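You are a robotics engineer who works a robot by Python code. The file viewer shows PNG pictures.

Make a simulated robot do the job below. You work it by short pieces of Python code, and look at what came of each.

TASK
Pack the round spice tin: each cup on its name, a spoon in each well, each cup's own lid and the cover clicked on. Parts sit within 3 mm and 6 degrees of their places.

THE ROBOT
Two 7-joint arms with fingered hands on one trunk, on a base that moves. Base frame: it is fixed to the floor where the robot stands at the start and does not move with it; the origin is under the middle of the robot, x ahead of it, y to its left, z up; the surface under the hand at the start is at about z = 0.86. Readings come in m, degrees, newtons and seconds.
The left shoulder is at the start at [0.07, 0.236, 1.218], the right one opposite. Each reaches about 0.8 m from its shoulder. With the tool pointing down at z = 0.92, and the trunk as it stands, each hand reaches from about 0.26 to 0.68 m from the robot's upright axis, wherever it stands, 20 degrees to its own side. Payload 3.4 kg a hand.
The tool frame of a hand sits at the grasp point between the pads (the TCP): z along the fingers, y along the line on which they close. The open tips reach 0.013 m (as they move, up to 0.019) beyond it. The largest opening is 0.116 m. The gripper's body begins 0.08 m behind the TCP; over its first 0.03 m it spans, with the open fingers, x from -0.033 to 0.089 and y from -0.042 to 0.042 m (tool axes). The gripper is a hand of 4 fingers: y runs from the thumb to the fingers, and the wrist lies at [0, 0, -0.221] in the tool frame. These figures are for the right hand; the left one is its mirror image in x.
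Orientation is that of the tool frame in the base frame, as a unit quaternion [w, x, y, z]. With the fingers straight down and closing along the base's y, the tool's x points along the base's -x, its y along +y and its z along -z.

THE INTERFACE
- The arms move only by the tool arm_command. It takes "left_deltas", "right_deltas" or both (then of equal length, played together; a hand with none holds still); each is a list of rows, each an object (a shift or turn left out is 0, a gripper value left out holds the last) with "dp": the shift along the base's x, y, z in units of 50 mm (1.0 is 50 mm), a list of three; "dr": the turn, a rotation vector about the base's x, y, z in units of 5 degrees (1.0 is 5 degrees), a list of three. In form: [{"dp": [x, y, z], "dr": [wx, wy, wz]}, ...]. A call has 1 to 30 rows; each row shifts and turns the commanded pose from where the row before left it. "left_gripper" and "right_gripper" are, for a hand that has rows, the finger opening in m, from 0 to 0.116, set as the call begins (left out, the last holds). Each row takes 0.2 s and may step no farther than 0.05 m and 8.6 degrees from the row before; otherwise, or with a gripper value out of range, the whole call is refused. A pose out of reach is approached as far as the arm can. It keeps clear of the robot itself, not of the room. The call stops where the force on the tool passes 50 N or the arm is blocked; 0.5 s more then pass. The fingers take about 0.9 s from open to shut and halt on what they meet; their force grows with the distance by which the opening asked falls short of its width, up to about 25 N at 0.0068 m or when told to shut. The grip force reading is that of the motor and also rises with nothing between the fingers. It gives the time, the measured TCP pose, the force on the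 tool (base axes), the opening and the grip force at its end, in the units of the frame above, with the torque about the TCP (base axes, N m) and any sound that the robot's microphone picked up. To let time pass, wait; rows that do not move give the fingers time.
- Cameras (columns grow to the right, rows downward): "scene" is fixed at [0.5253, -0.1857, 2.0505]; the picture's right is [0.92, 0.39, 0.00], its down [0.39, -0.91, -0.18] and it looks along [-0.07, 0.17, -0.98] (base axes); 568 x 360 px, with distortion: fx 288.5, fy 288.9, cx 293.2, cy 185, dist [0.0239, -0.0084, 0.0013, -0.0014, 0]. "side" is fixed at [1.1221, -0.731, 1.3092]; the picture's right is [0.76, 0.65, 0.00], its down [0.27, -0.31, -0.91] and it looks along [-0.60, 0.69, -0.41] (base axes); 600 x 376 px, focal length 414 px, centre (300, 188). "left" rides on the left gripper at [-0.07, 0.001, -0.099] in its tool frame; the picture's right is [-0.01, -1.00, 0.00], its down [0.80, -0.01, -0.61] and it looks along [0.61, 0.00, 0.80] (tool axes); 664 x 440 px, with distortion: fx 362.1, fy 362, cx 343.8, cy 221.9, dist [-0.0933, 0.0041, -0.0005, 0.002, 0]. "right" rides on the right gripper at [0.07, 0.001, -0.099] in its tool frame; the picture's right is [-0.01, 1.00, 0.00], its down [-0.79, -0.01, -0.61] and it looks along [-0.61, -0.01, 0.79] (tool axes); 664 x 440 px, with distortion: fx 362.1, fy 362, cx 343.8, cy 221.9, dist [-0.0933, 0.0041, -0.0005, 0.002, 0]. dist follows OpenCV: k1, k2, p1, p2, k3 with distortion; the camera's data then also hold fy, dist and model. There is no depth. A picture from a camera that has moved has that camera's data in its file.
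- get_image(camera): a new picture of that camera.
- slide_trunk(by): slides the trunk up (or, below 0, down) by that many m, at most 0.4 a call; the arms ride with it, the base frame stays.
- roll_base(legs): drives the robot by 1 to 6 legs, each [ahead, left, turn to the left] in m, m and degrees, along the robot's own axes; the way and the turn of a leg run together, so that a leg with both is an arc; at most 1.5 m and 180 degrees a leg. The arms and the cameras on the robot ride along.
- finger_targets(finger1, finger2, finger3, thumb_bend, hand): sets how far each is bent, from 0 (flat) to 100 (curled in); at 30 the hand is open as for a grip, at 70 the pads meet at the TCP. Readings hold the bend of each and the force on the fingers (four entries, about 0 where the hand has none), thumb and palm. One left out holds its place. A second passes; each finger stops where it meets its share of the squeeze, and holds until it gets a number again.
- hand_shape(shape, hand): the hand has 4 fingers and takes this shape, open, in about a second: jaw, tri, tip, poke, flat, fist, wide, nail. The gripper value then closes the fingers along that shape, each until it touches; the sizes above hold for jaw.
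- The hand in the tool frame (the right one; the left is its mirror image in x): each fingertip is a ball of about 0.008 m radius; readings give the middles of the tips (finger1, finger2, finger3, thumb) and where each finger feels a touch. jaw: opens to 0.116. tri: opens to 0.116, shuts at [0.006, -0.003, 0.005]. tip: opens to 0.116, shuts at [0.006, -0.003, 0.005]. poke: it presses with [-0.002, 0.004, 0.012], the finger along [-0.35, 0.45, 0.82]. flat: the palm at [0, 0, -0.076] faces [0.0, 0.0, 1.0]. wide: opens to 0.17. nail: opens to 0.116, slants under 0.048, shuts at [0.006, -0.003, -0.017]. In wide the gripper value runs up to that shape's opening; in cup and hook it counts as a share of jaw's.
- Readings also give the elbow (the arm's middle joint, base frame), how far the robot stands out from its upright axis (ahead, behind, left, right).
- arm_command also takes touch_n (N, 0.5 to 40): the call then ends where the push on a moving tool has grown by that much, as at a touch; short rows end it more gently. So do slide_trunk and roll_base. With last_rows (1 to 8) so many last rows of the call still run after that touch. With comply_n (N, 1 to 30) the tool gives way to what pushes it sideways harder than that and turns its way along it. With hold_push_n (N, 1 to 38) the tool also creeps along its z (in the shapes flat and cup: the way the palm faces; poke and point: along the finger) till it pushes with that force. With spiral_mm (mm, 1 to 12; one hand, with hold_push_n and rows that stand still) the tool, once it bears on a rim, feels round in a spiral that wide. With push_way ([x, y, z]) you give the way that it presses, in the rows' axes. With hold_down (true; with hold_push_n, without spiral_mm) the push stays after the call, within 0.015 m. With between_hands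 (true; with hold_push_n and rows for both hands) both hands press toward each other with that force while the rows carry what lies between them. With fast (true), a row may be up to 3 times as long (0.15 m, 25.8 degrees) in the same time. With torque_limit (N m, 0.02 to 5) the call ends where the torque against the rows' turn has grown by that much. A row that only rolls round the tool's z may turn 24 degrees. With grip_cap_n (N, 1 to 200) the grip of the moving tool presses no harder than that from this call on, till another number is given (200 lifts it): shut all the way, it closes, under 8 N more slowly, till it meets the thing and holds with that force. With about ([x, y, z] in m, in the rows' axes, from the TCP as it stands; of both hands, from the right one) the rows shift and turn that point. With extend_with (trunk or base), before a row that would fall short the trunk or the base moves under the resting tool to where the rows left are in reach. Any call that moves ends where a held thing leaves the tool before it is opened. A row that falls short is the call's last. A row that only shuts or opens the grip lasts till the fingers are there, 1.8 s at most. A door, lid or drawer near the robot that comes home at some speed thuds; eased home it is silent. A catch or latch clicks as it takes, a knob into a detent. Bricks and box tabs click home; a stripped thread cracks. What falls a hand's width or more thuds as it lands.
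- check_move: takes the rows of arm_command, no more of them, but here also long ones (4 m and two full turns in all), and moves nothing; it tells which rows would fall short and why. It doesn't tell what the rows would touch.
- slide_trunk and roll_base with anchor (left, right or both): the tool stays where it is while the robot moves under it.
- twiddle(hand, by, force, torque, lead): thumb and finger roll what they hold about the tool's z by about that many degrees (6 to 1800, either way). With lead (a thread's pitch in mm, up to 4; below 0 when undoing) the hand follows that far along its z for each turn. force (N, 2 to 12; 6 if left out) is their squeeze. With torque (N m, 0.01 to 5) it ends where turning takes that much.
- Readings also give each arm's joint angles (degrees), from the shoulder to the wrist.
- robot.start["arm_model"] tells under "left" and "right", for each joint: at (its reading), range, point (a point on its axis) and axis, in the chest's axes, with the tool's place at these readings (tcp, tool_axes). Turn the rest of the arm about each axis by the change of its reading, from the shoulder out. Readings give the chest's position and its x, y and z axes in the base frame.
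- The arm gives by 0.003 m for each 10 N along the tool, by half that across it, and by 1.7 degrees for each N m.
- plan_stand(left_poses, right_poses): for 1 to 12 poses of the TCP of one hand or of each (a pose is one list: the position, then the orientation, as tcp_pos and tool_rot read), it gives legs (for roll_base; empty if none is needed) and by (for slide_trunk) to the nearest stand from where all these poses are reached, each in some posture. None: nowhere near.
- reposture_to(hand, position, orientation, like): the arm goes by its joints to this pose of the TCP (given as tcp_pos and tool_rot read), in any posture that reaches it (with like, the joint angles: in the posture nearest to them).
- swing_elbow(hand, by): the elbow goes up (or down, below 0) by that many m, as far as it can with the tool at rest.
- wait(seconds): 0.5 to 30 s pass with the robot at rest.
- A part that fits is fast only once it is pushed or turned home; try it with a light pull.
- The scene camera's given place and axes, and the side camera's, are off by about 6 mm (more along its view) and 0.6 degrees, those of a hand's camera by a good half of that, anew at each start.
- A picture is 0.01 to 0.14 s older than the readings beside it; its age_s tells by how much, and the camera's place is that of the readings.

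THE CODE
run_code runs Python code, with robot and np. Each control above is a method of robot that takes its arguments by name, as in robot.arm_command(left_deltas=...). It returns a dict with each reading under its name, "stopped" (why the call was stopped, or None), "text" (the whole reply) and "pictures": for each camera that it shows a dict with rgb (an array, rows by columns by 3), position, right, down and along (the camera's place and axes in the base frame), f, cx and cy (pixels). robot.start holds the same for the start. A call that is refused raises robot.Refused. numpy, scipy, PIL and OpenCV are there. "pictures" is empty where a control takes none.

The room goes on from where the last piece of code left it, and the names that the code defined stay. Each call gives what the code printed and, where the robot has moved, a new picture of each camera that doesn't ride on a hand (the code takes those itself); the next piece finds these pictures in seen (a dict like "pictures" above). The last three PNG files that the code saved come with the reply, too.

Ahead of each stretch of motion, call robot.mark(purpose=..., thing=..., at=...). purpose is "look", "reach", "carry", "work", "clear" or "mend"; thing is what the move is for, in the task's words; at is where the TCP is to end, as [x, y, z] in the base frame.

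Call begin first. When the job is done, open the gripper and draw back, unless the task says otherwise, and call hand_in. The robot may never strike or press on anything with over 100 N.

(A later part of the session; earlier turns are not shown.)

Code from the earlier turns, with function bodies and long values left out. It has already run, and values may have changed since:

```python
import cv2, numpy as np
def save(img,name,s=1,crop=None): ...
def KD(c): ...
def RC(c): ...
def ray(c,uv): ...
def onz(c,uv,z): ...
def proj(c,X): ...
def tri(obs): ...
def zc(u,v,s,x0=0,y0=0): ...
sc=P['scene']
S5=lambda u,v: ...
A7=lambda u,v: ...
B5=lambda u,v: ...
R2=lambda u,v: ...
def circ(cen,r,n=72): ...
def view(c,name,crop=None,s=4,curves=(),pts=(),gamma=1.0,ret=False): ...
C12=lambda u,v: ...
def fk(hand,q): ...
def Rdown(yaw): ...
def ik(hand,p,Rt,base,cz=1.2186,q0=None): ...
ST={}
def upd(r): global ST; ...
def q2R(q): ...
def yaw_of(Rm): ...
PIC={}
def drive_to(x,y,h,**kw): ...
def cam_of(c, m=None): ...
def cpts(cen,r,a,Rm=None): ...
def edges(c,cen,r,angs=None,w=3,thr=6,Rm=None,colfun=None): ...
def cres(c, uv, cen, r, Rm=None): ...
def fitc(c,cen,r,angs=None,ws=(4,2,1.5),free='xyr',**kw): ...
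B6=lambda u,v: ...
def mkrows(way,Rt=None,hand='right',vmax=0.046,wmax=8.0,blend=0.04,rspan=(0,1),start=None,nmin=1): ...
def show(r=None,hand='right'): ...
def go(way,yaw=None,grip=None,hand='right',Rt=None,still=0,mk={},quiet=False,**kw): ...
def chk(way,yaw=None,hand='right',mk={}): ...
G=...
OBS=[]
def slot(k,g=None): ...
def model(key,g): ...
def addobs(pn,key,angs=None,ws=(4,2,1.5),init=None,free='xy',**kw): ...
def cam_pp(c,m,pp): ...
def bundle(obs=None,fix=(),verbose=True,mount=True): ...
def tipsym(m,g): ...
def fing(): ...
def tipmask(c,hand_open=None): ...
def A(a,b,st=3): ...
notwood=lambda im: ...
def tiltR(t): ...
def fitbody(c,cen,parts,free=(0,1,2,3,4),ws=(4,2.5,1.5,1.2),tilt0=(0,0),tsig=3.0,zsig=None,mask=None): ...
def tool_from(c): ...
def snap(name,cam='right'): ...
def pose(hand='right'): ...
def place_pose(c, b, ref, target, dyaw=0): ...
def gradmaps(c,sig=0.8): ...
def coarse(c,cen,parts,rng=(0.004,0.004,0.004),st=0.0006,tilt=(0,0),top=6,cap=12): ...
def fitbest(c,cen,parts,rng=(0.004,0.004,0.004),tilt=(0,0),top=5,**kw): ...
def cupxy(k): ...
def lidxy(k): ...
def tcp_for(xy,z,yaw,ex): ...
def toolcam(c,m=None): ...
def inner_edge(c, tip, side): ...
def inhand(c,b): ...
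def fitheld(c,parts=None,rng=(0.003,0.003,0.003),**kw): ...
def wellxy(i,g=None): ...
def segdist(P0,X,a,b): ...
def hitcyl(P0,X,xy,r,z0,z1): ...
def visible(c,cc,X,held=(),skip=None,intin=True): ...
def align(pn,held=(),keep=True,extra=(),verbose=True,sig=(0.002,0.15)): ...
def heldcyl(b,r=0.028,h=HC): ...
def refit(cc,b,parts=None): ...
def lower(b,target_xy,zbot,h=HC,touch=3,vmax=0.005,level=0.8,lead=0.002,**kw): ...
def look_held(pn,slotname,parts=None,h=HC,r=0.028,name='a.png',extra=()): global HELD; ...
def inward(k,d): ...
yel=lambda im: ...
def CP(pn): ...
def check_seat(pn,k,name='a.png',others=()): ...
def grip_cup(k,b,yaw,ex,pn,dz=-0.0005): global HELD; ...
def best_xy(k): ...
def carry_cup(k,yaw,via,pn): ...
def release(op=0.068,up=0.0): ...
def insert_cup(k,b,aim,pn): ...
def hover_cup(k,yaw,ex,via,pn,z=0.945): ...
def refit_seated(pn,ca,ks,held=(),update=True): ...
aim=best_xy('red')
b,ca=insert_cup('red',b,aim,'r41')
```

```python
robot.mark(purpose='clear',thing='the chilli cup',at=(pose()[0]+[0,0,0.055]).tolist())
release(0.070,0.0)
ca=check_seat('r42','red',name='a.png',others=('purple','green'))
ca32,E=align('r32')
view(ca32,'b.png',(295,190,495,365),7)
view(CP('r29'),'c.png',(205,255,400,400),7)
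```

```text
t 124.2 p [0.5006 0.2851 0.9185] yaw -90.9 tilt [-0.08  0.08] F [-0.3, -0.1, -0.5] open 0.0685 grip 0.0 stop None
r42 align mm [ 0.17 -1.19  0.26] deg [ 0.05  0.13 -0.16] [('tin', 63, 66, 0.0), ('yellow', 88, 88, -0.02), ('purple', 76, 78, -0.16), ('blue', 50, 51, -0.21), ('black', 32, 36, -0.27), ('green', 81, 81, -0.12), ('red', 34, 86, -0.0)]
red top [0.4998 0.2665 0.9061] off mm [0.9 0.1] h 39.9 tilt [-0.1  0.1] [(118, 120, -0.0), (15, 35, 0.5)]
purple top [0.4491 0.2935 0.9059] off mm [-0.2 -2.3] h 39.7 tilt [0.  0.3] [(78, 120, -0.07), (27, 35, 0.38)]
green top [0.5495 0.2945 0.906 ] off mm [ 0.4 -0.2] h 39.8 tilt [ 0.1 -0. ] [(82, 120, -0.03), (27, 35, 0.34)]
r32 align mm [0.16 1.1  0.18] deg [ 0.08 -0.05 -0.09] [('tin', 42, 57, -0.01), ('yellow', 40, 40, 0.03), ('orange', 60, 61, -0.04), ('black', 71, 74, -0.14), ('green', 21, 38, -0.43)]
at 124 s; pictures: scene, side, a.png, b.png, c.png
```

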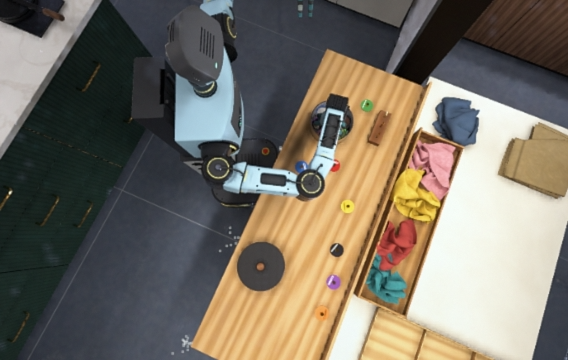

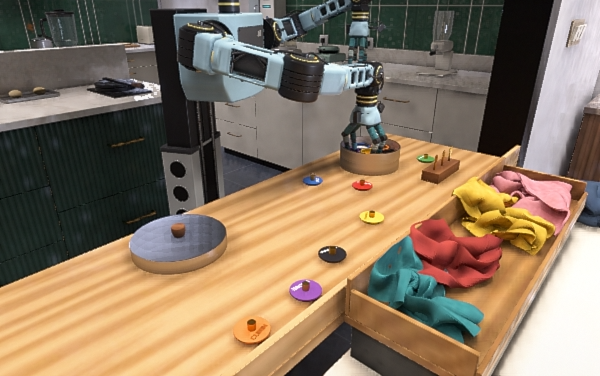

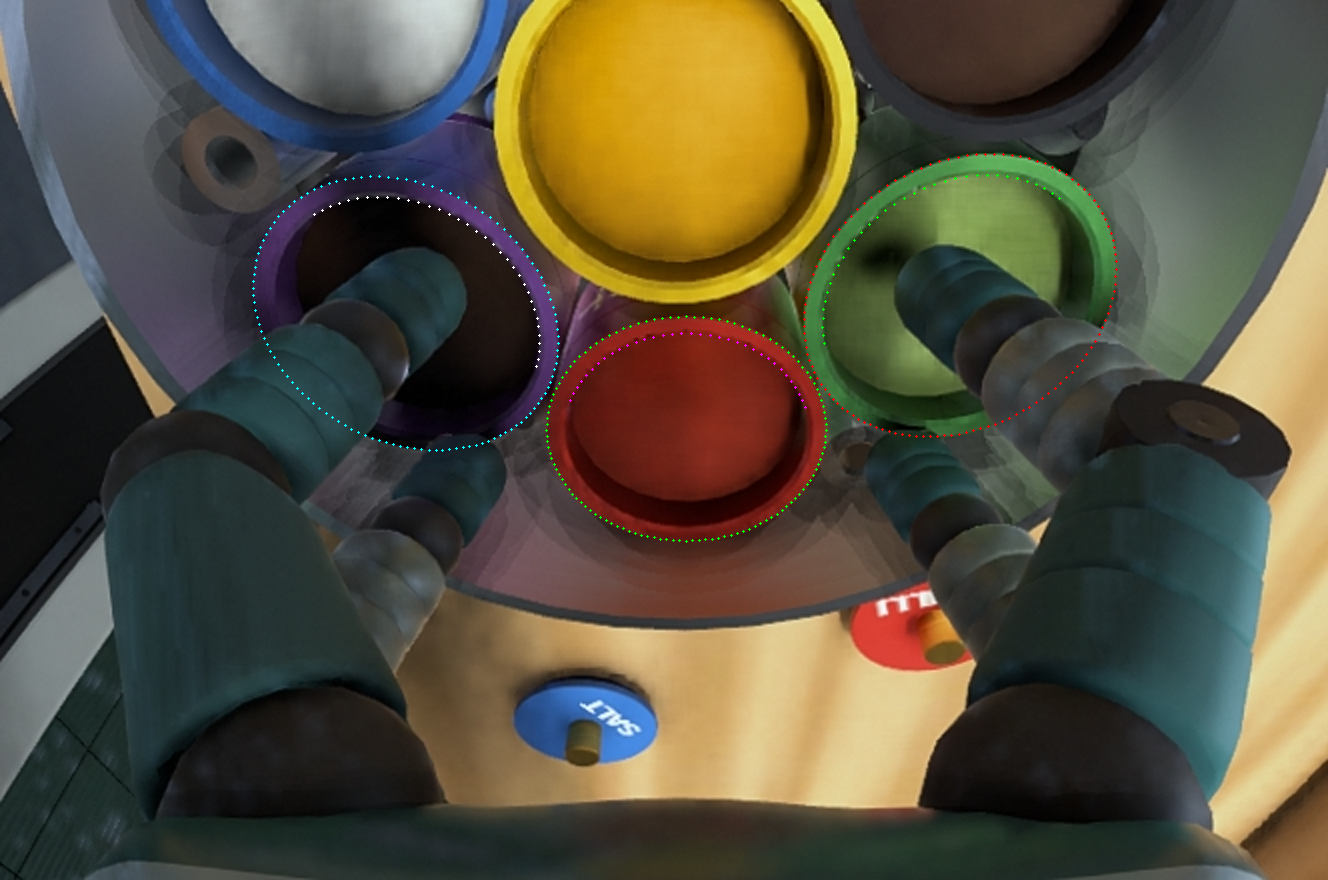

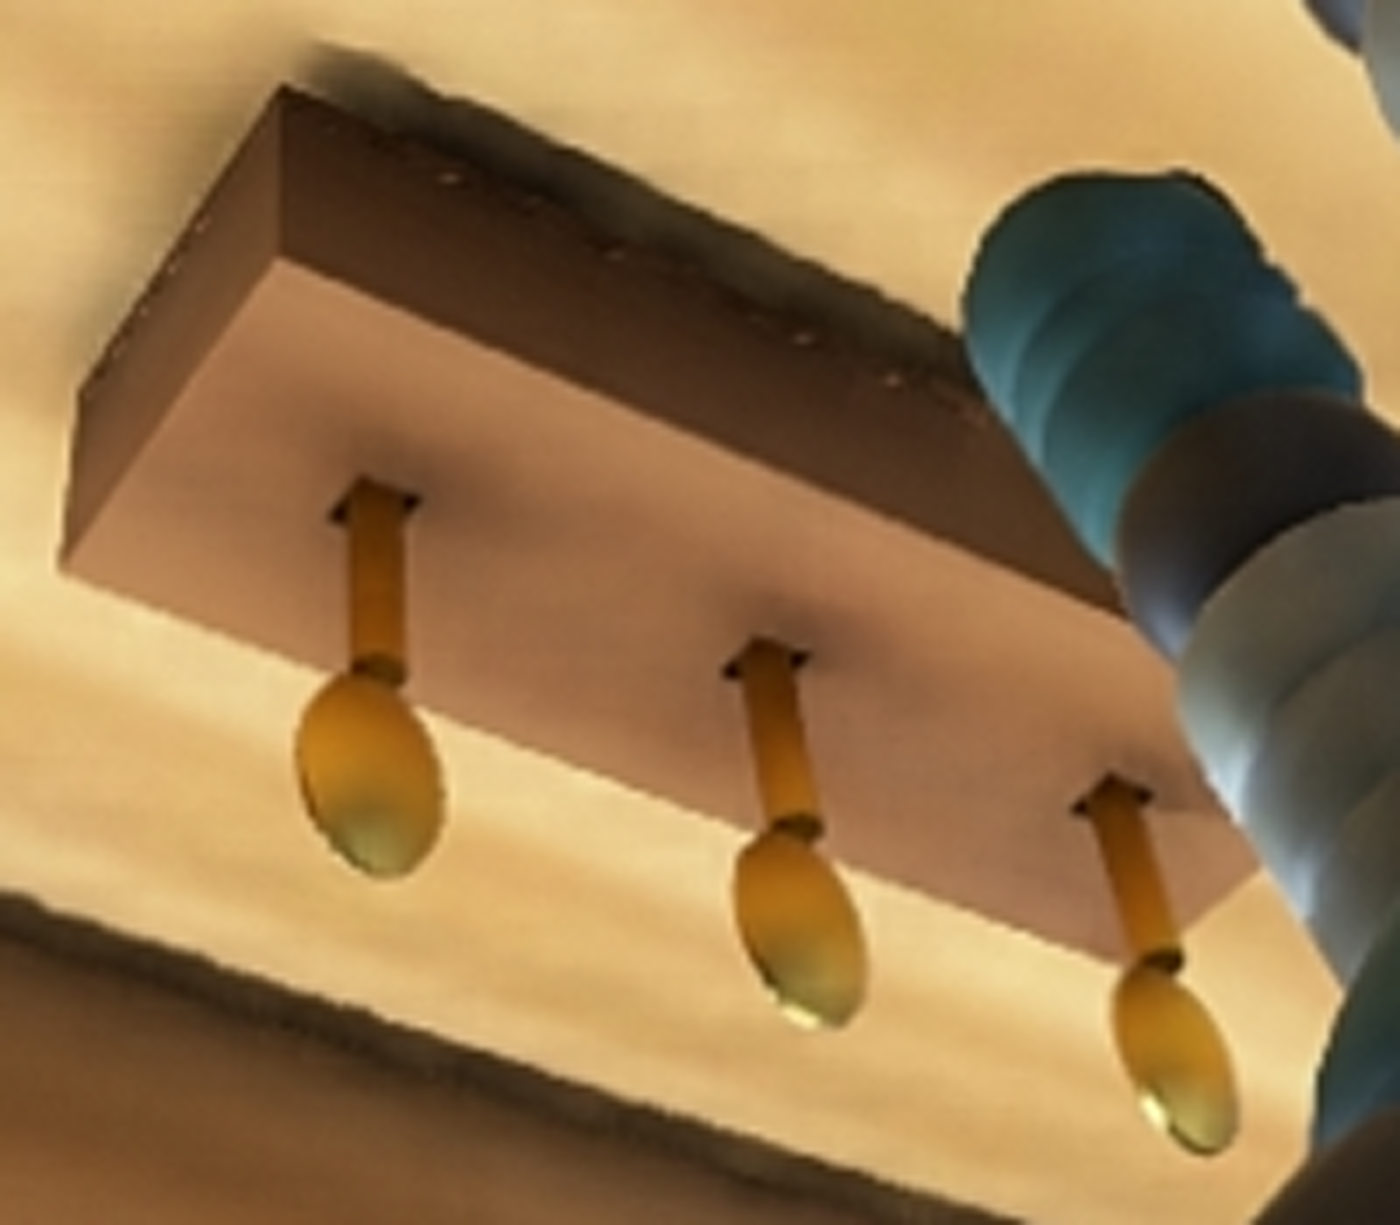

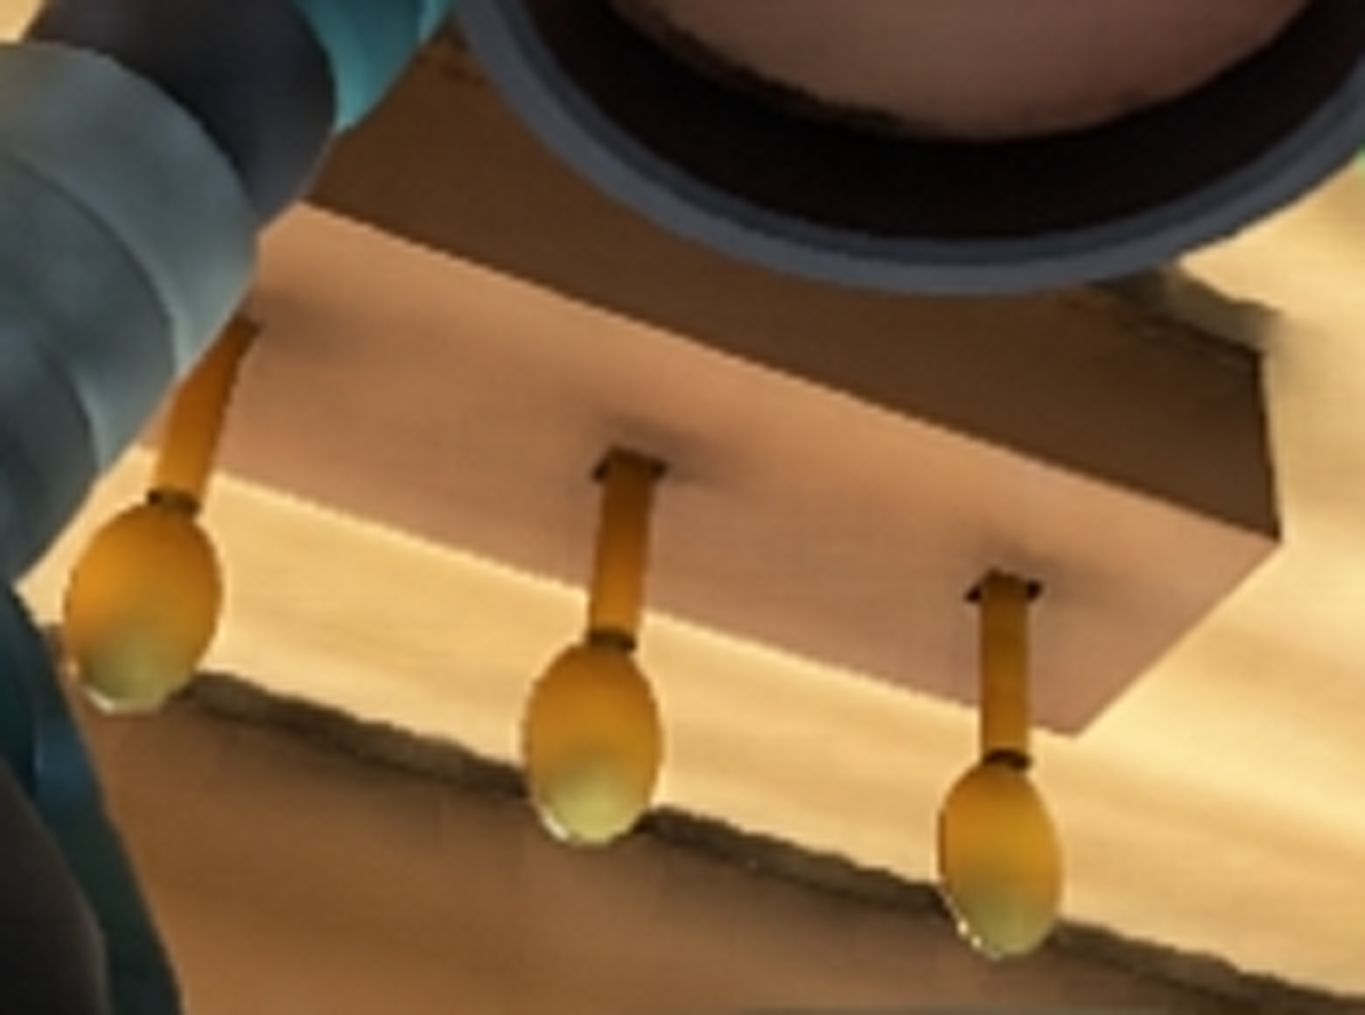

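```python
OBS[:]=[o for o in OBS if o[0]!='r32']
c32=ca32; c29=CP('r29'); c2=CP('r2')
Z32=lambda u,v:zc(u,v,7,295,190); Z29=lambda u,v:zc(u,v,7,205,255)
pts=dict(
 hole2=[(c32,Z32(767,662)),(c29,Z29(630,467))],hole3=[(c32,Z32(1113,798)),(c29,Z29(1004,590))],
 neck1=[(c32,Z32(378,672)),(c29,Z29(173,502))],neck2=[(c32,Z32(795,828)),(c29,Z29(611,642))],neck3=[(c32,Z32(1156,964)),(c29,Z29(1005,763))],
 bowl1=[(c32,Z32(371,773)),(c29,Z29(142,607))],bowl2=[(c32,Z32(801,930)),(c29,Z29(592,742))],bowl3=[(c32,Z32(1176,1060)),(c29,Z29(999,860))],
 corner=[(c32,Z32(1140,968)),(c29,Z29(1073,737))])
SP={}
for k,o in pts.items(): SP[k],e=tri(o); print(k,SP[k],e)
zt=SP['hole2'][2]
print('hole1',onz(c32,Z32(375,507),zt),'rack corners',onz(c32,[Z32(281,259),Z32(60,570)],zt),onz(c29,[Z29(1280,543),Z29(1073,737)],zt))
print('hole corners',onz(c32,[Z32(363,476),Z32(422,497),Z32(328,518)],zt))
print('rack foot',tri([(c32,Z32(284,85)),(dict(position=onz(c32,Z32(281,259),zt)+[0,0,1],right=np.array([1.,0,0]),down=np.array([0,-1.,0]),along=np.array([0,0,-1.]),f=300,cx=0,cy=0),(0,0))]))
def onx(c,uv,x):
    d=ray(c,uv); p=c['position']; return p+d*((x-p[0])/d[:,0])[:,None]
print('bowl1 outline',onx(c32,[Z32(296,750),Z32(445,785),Z32(385,880),Z32(365,668)],SP['bowl1'][0]))
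d=np.linalg.norm(SP['neck1']-c32['position']); print('stem dia',(405-350)/7/362*((SP['neck1']-c32['position'])@c32['along']))
c9=CP('r9'); w=np.r_[wellxy(1),G['zwell']]; u=proj(c9,w); print(view(c9,'a.png',(u[0]-45,u[1]-45,u[0]+45,u[1]+45),10,curves=[circ(w,0.0087),circ(w,0.0045),circ(w,0.003)]))
c37=CP('r37'); view(c37,'b.png',(590,290,664,400),9)
```

```text
hole2 [0.7016 0.3923 0.89  ] [array([0. , 0.1]), array([-0. , -0.1])]
hole3 [0.7023 0.4428 0.8899] [array([0.1, 0.4]), array([-0.1, -0.4])]
neck1 [0.7013 0.342  0.9132] [array([0. , 0.1]), array([-0. , -0.1])]
neck2 [0.7019 0.3923 0.9133] [array([0.1, 0.3]), array([-0.1, -0.3])]
neck3 [0.7032 0.4428 0.9131] [array([0.2, 0.5]), array([-0.1, -0.5])]
bowl1 [0.7026 0.3419 0.9251] [array([0.1, 0.3]), array([-0.1, -0.3])]
bowl2 [0.7033 0.392  0.9252] [array([0. , 0.1]), array([-0. , -0.1])]
bowl3 [0.7036 0.442  0.9255] [array([0.1, 0.3]), array([-0.1, -0.3])]
corner [0.7257 0.4664 0.8912] [array([0.1, 0.2]), array([-0.1, -0.2])]
hole1 [0.7012 0.3421 0.89  ] rack corners [[0.6765 0.3179 0.89  ]
 [0.7256 0.317  0.89  ]] [[0.6785 0.468  0.89  ]
 [0.7276 0.4677 0.89  ]]
hole corners [[0.6979 0.3388 0.89  ]
 [0.6976 0.3457 0.89  ]
 [0.705  0.3385 0.89  ]]
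rack foot (array([0.6765, 0.3179, 0.8605]), [array([0.1, 0. ]), array([0., 0.])])
bowl1 outline [[0.7026 0.3338 0.9254]
 [0.7026 0.35   0.9232]
 [0.7026 0.3431 0.937 ]
 [0.7026 0.3414 0.9118]]
stem dia 0.005364322684729047
(493, 0, 10)
at 124 s; pictures: a.png, b.png
```

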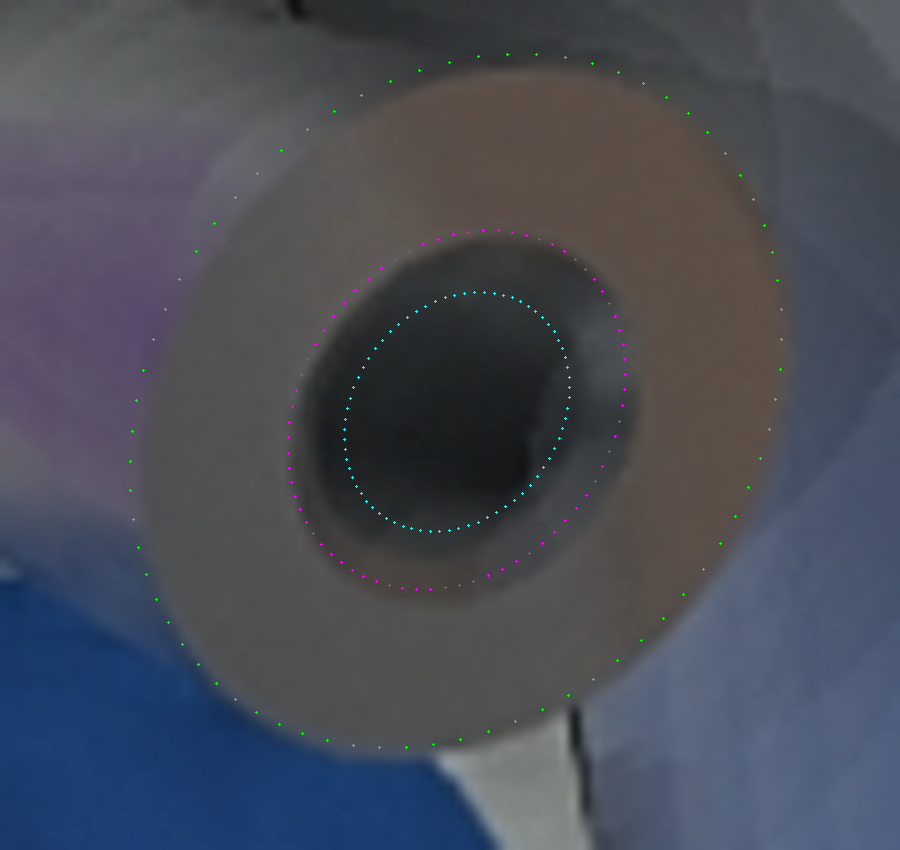

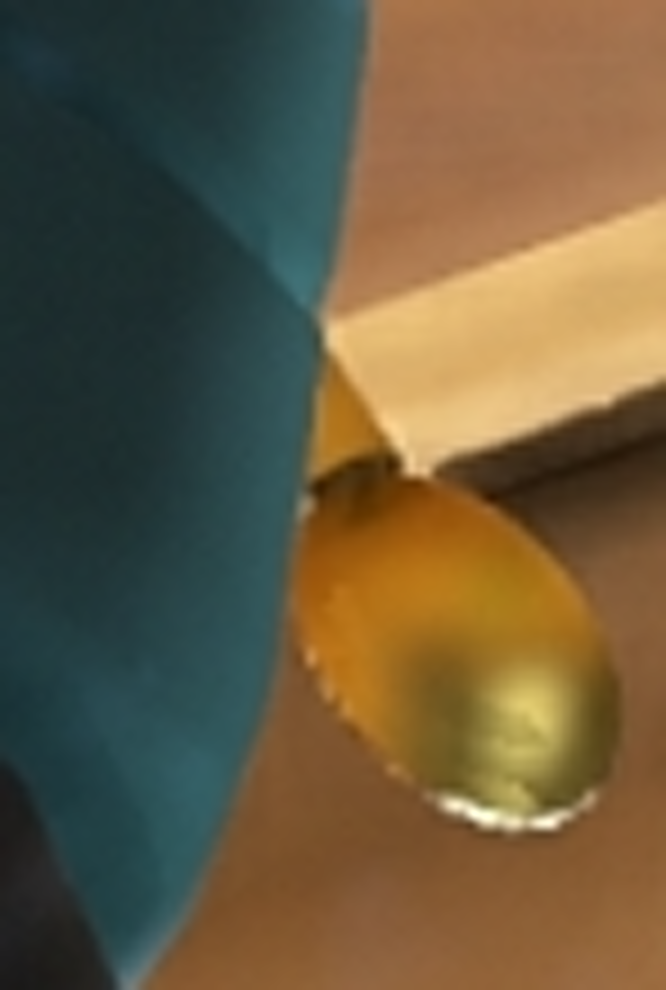

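```python
spn=[np.array([0.7022,0.3420]),np.array([0.7028,0.3921]),np.array([0.7033,0.4423])]
print('pillar foot',onz(sc,[(387,72),(395,75)],0.0),onz(sc,[(365,15),(400,27)],0.0))
for base in [(0.114,0.20,45),(0.10,0.19,45)]:
  print(base); q0=[82,40,-87,80,85,-87,-10]
  T=[('sp1',tcp_for(spn[0],0.93,-90,0.019),-90),('sp2',tcp_for(spn[1],0.93,-90,0.019),-90),('sp3',tcp_for(spn[2],0.93,90,0.019),90),
   ('w59',tcp_for(wellxy(0),0.93,-121,0.019),-121),('w179',tcp_for(wellxy(1),0.93,-1,0.019),-1),('w-61',tcp_for(wellxy(2),0.93,119,0.019),119),
   ('lidG',tcp_for(lidxy('green'),0.88,119,0.019),119),('slotG',tcp_for(slot('green'),0.92,149,0.019),149),('lidR',tcp_for(lidxy('red'),0.88,60,0.019),60),('slotR',tcp_for(slot('red'),0.92,89,0.019),89)]
  for n,p,y in T:
    print(' ',n,[(np.round(q).astype(int).tolist(),round(float(e),1)) for q,e in [ik('right',[p[0],p[1],z],Rdown(y),base,q0=q0) for z in (p[2],1.0)]])
```

```text
pillar foot [[0.6996 1.2619 0.    ]
 [0.765  1.2621 0.    ]] [[0.3668 1.6624 0.    ]
 [0.6617 1.6696 0.    ]]
(0.114, 0.2, 45)
  sp1 [([78, 59, -86, 90, 84, -84, 76], 0.0), ([85, 60, -83, 91, 88, -93, 76], 0.0)]
  sp2 [([78, 49, -85, 80, 83, -85, 76], 0.0), ([86, 50, -83, 82, 87, -93, 77], 0.0)]
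  sp3 [([85, 28, -94, 55, 90, -82, -108], 0.0), ([90, 29, -89, 57, 89, -91, -107], 0.0)]
  w59 [([76, 51, -87, 115, 79, -87, 140], 0.0), ([84, 51, -84, 116, 88, -94, 141], 0.0)]
  w179 [([75, 53, -90, 134, 75, -88, 37], 0.0), ([85, 54, -85, 136, 89, -93, 38], 0.0)]
  w-61 [([80, 72, -94, 133, 79, -82, -103], 0.0), ([85, 73, -84, 134, 90, -92, -103], 0.0)]
  lidG [([81, 25, -99, 68, 87, -76, -120], 0.0), ([94, 28, -96, 73, 95, -87, -118], 0.0)]
  slotG [([82, 65, -96, 126, 79, -81, -132], 0.0), ([85, 66, -84, 129, 89, -92, -132], 0.0)]
  lidR [([72, 92, -97, 129, 74, -71, -65], 0.0), ([85, 97, -85, 134, 91, -90, -68], 0.0)]
  slotR [([79, 67, -95, 134, 76, -82, -66], 0.0), ([85, 69, -84, 137, 90, -92, -66], 0.0)]
(0.1, 0.19, 45)
  sp1 [([78, 56, -85, 84, 84, -84, 73], 0.0), ([85, 57, -83, 86, 87, -93, 74], 0.0)]
  sp2 [([79, 46, -85, 74, 83, -85, 73], 0.0), ([87, 47, -85, 75, 87, -92, 74], 0.0)]
  sp3 [([86, 23, -98, 45, 94, -81, -113], 0.0), ([90, 25, -89, 48, 89, -91, -112], 0.0)]
  w59 [([72, 49, -82, 111, 77, -89, 137], 0.0), ([85, 50, -83, 112, 88, -94, 138], 0.0)]
  w179 [([76, 53, -90, 131, 76, -87, 34], 0.0), ([85, 53, -85, 133, 89, -93, 35], 0.0)]
  w-61 [([80, 70, -94, 129, 80, -82, -105], 0.0), ([85, 71, -84, 130, 89, -92, -105], 0.0)]
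  lidG [([82, 22, -99, 61, 89, -76, -124], 0.0), ([94, 25, -97, 67, 96, -87, -122], 0.0)]
  slotG [([82, 63, -96, 122, 80, -81, -134], 0.0), ([89, 65, -89, 125, 90, -91, -134], 0.0)]
  lidR [([73, 89, -96, 125, 76, -71, -66], 0.0), ([85, 94, -84, 131, 91, -90, -68], 0.0)]
  slotR [([79, 66, -95, 131, 77, -82, -68], 0.0), ([85, 67, -84, 133, 89, -92, -68], 0.0)]
at 124 s; pictures: none, as the robot has not moved
```

```python
p,_=pose()
go([[p[0],p[1],0.975],[0.58,0.30,0.985]],-90)
tg=tcp_for(spn[0],0.965,-90,0.019)
robot.mark(purpose='reach',thing='the first spoon',at=[tg[0],tg[1],0.93])
r=drive_to(0.108,0.195,45,anchor='right'); show(r); print(ST['robot x, y, heading'],ST['right_joint angles'])
snap('tmp'); chk([tg],-90)
```

```text
t 125.4 p [0.5818 0.3024 0.9829] yaw -90.5 tilt [-0.32  0.  ] F [-0.5, 0.6, 0.1] open 0.0691 grip 0.0 stop None
   >> ["right joints allow a turn about the tool's z of: [90.0, -250.0]"]
t 128.7 p [0.5832 0.2984 0.985 ] yaw -90.7 tilt [ 0.08 -0.08] F [0.1, 0.6, 0.7] open 0.0691 grip 0.1 stop None
[0.1091, 0.1962, 44.6] [81.5, 68.3, -83.2, 120.1, 86.6, -90.6, 96.7]
3 every row is in reach
right fingertips at the last pose, as now bent (base frame): [[0.746, 0.344, 0.959], [0.747, 0.306, 0.959], [0.661, 0.306, 0.959], [0.661, 0.344, 0.959]]
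at 129 s; pictures: scene, side
```

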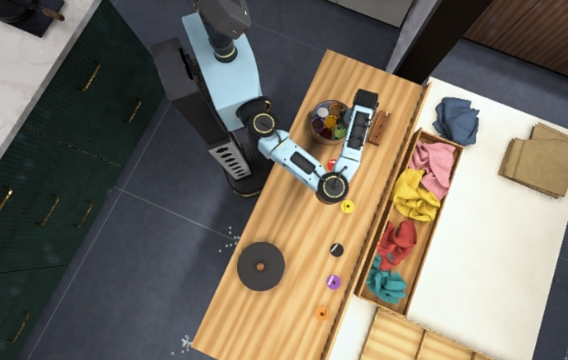

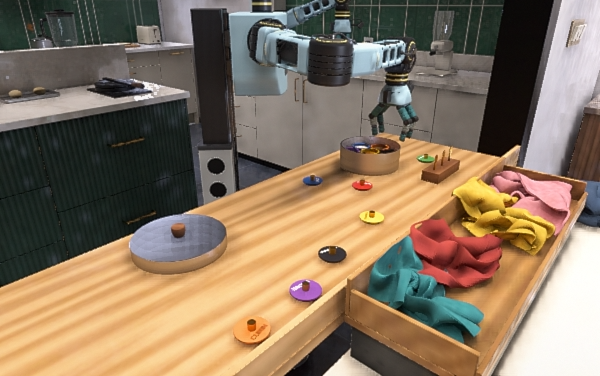

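```python
go([tg],-90,grip=0.026,mk=dict(vmax=0.035))
c=snap('r43'); cc=cam_of(c); fing()
def rackcurves():
    cs=np.array([[0.6765,0.3179,0.89],[0.7256,0.317,0.89],[0.7276,0.4677,0.89],[0.6785,0.468,0.89]])
    return [np.vstack([np.linspace(cs[i],cs[(i+1)%4],40) for i in range(4)])]
def spooncurves(bc,R_=np.eye(3),L=0.059):
    a=np.linspace(0,2*np.pi,40); e=np.c_[0*a,0.008*np.cos(a),0.0125*np.sin(a)]; e2=np.c_[0.0025*np.cos(a),0*a,0.0125*np.sin(a)]
    return [np.vstack([e,e2])@R_.T+bc, circ([0,0,-0.012],0.0026,20)@R_.T+bc, circ([0,0,-L],0.0026,20)@R_.T+bc]
view(cc,'a.png',None,2,curves=rackcurves()+spooncurves(SP['bowl1']))
u=proj(cc,SP['bowl1']); print(view(cc,'b.png',(u[0]-70,u[1]-70,u[0]+70,u[1]+50),9,curves=rackcurves()+spooncurves(SP['bowl1'])))
```

```text
t 130.6 p [0.7066 0.3236 0.9629] yaw -90.2 tilt [ 0.08 -0.24] F [-1.0, 0.0, -0.1] open 0.0247 grip 0.1 stop None
   >> ["right joints allow a turn about the tool's z of: [90.0, -240.0]"]
tips [[0.0191, 0.0213, 0.0052], [-0.0189, 0.0212, 0.006], [-0.0185, -0.0206, 0.0054], [0.0187, -0.021, 0.0047]] bend [61.0, 61.0, 61.0, 62.0] ff [0.0, 0.0, 0.0, 0.0, 0.0, 0.0] [('right_touch', [None, [-0.0178, 0.0279, 0.0058], [-0.0188, -0.0282, 0.0058], None])]
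(264, 41, 9)
at 131 s; pictures: scene, side, a.png, b.png
```

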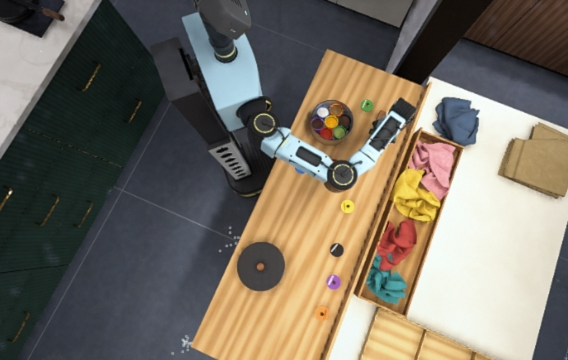

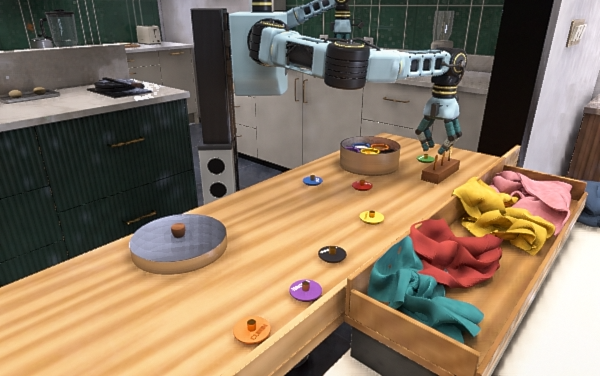

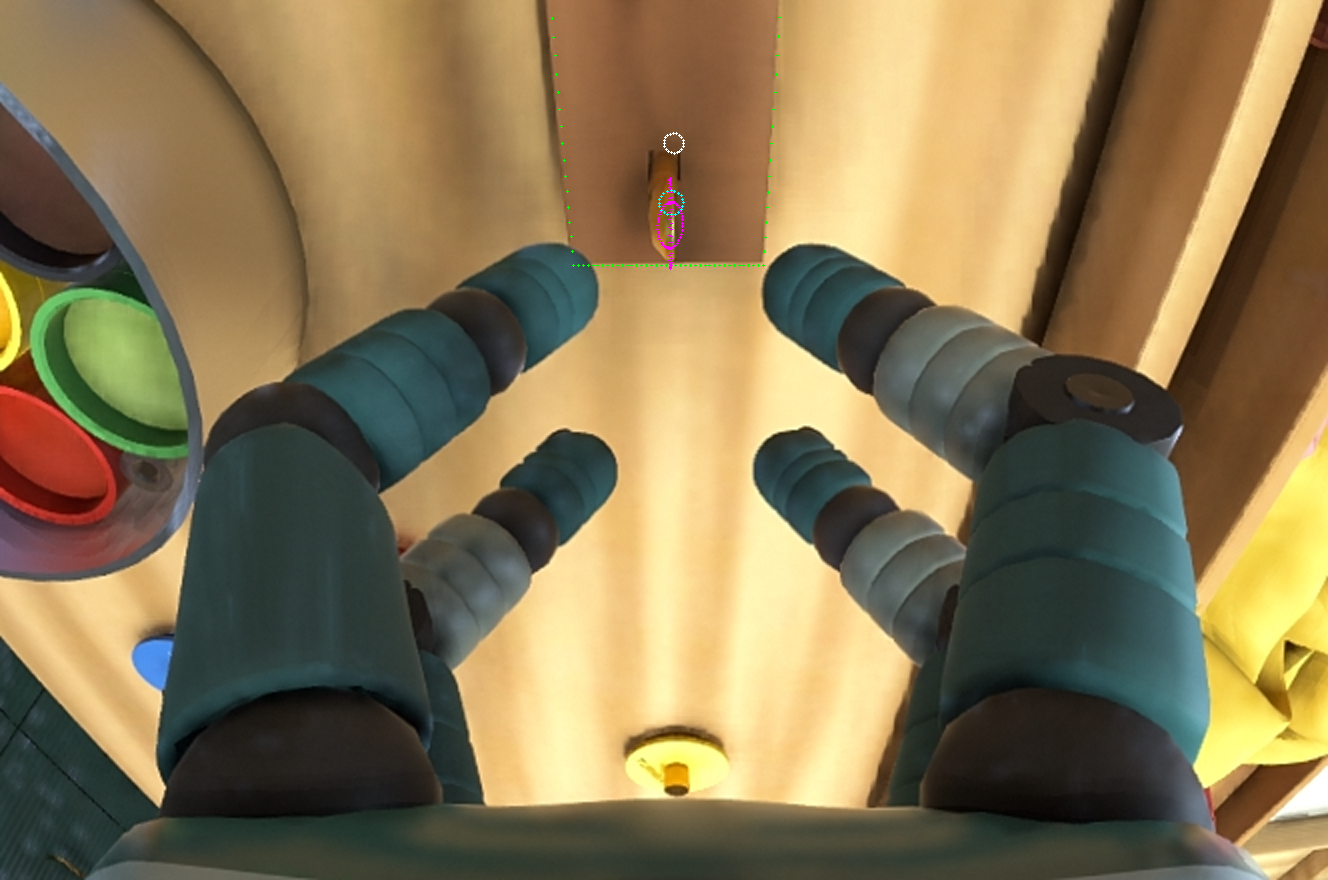

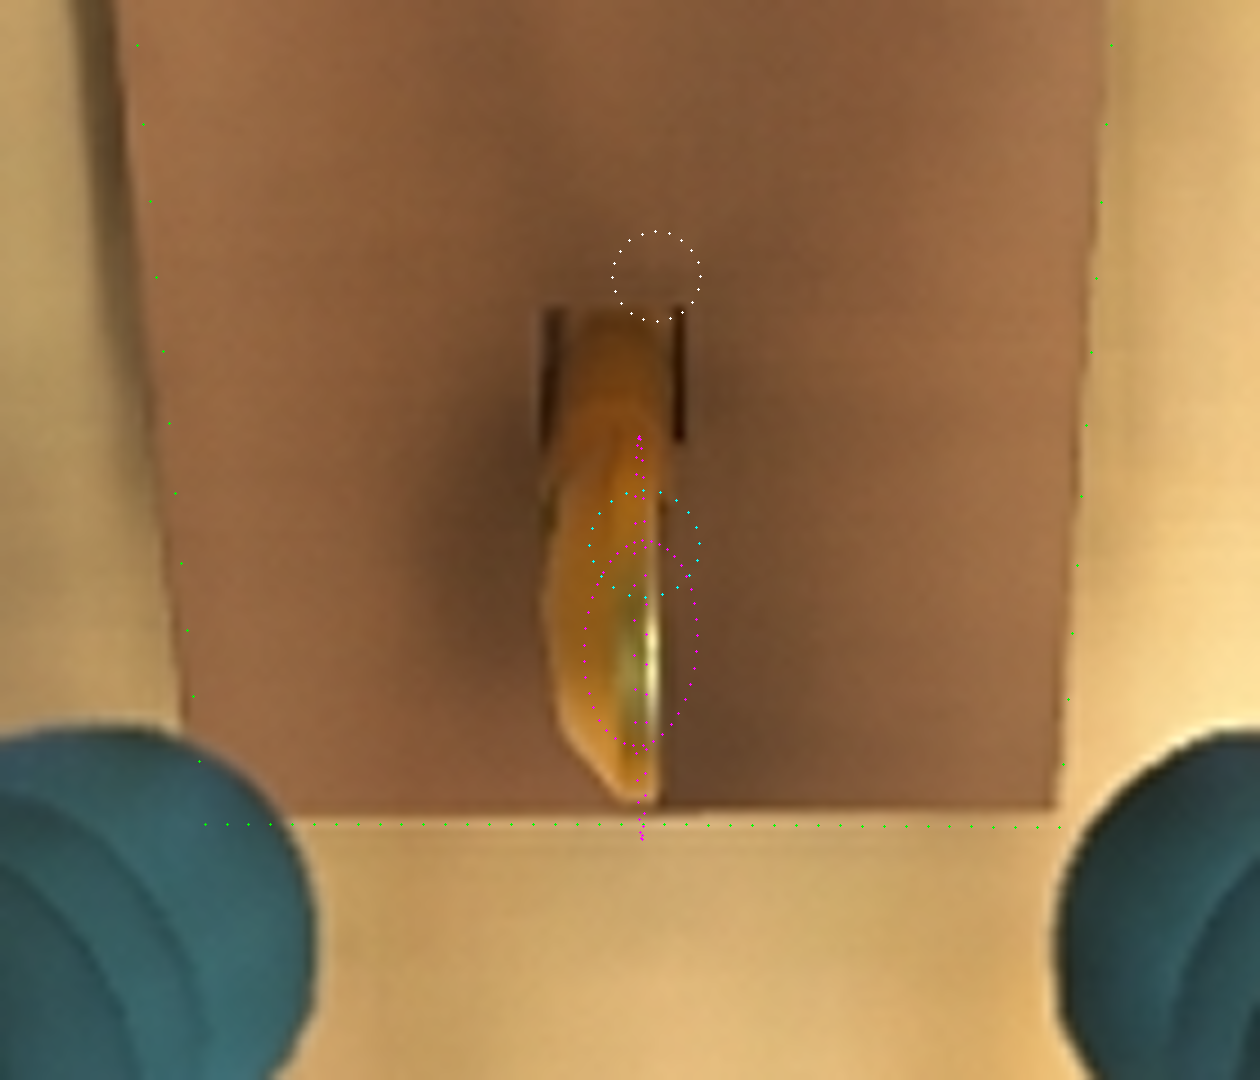

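```python
Z=lambda u,v:zc(u,v,9,264,41)
h=onz(cc,Z(613,376),0.890); bw=onz(cc,Z(603,606),0.925); print(h,bw)
tg=tcp_for((h[:2]+bw[:2])/2,0.9295,-90,0.019); print(tg,c['tcp'])
go([tg+[0,0,0.022],tg],-90,mk=dict(vmax=0.012,blend=0.006))
c=snap('r44'); cc=cam_of(c); bc=np.r_[(h[:2]+bw[:2])/2,0.925]; print('in tool',c['Rt'].T@(bc-c['tcp']))
u=proj(cc,bc); print(view(cc,'a.png',(u[0]-80,u[1]-70,u[0]+80,u[1]+50),8,curves=spooncurves(bc)))
```

```text
[0.7007 0.343  0.89  ] [0.701  0.3432 0.925 ]
[0.7008 0.3241 0.9295] [0.7046 0.3235 0.964 ]
t 131.7 p [0.7007 0.3254 0.9302] yaw -90.3 tilt [-0.24  0.08] F [-0.5, 0.0, 0.0] open 0.0248 grip 0.1 stop None
   >> ["right joints allow a turn about the tool's z of: [90.0, -240.0]"]
in tool [0.0185 0.0014 0.0052]
(263, 78, 8)
at 132 s; pictures: scene, side, a.png
```

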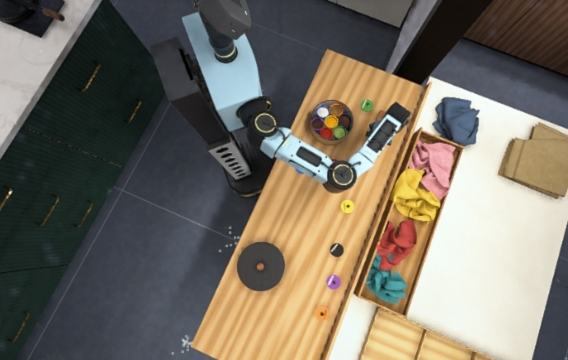

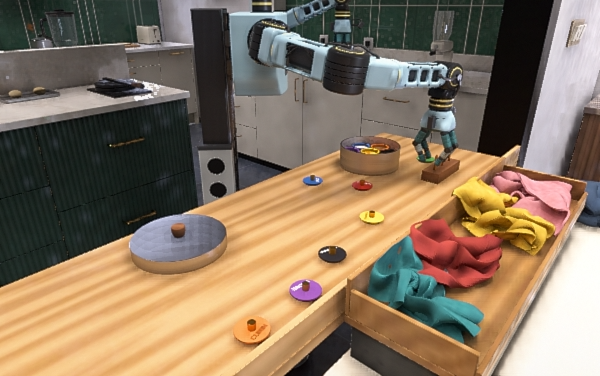

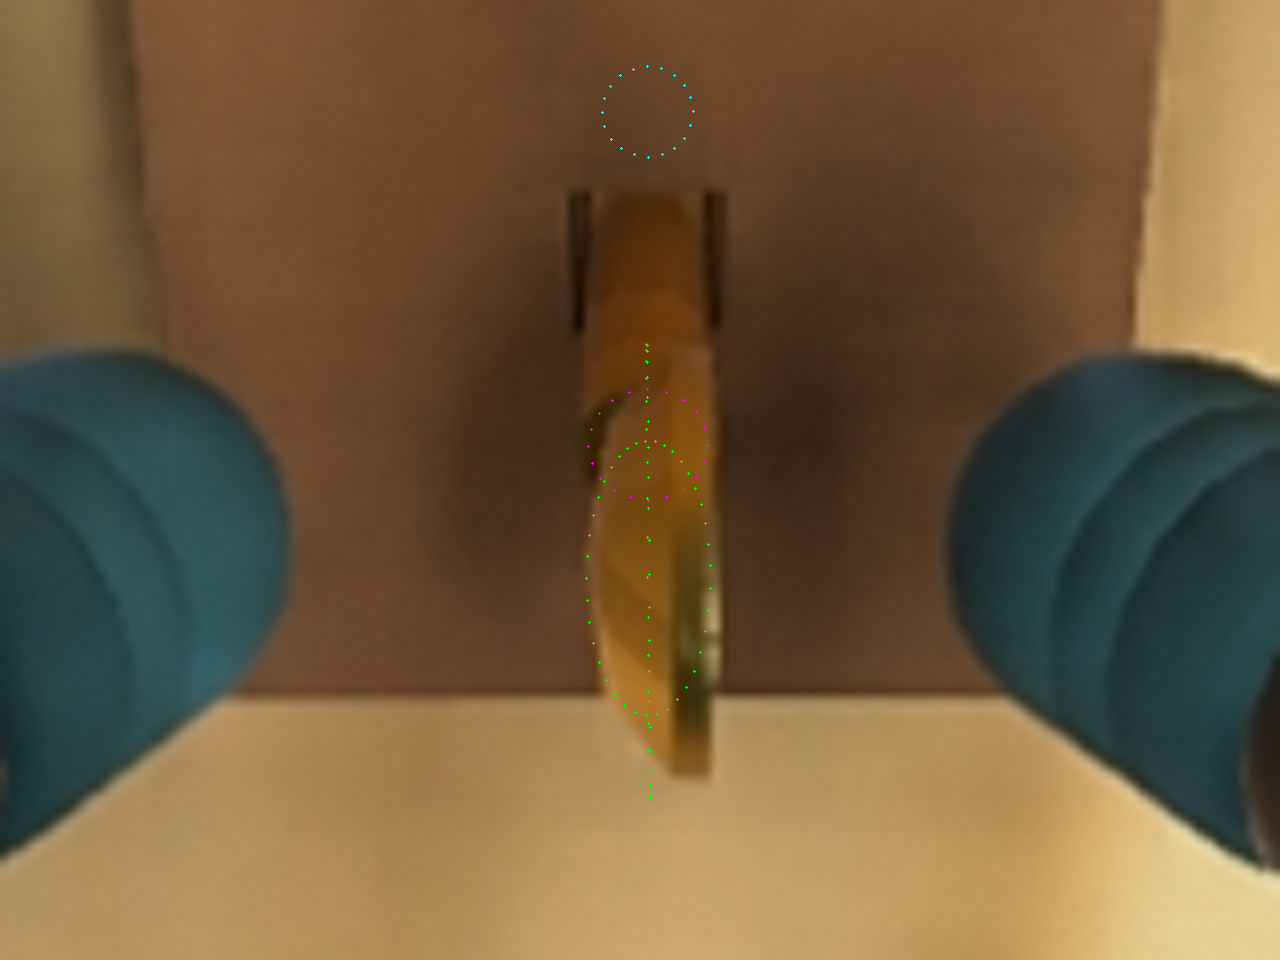

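```python
d=c['Rt']@[0,0.0007,0]
r=upd(robot.arm_command(right_deltas=[dict(dp=(d/0.05).tolist())]+[dict(dp=[0,0,0])]*3,right_gripper=0.0,grip_cap_n=8)); show(r); fing()
c=snap('r45'); cc=cam_of(c)
print(view(cc,'a.png',(263,78,423,198),8,curves=spooncurves(bc),gamma=0.7)); view(cc,'b.png',None,2)
```

```text
t 133.8 p [0.7011 0.3253 0.9295] yaw -90.3 tilt [-0.24  0.08] F [0.7, 0.0, 1.8] open 0.0002 grip 8.1 stop None
   >> ["right joints allow a turn about the tool's z of: [90.0, -240.0]"]
tips [[0.0186, 0.0102, 0.0042], [-0.0197, 0.0064, 0.0038], [-0.0187, -0.0056, 0.0036], [0.0186, -0.006, 0.0047]] bend [69.0, 71.0, 71.0, 70.0] ff [7.7, 0.0, 0.0, 0.0, 7.8, 0.0] [('right_touch', [[0.0188, 0.0045, 0.0048], None, None, [0.0192, -0.0001, 0.0046]])]
(263, 78, 8)
at 134 s; pictures: scene, side, a.png, b.png
```

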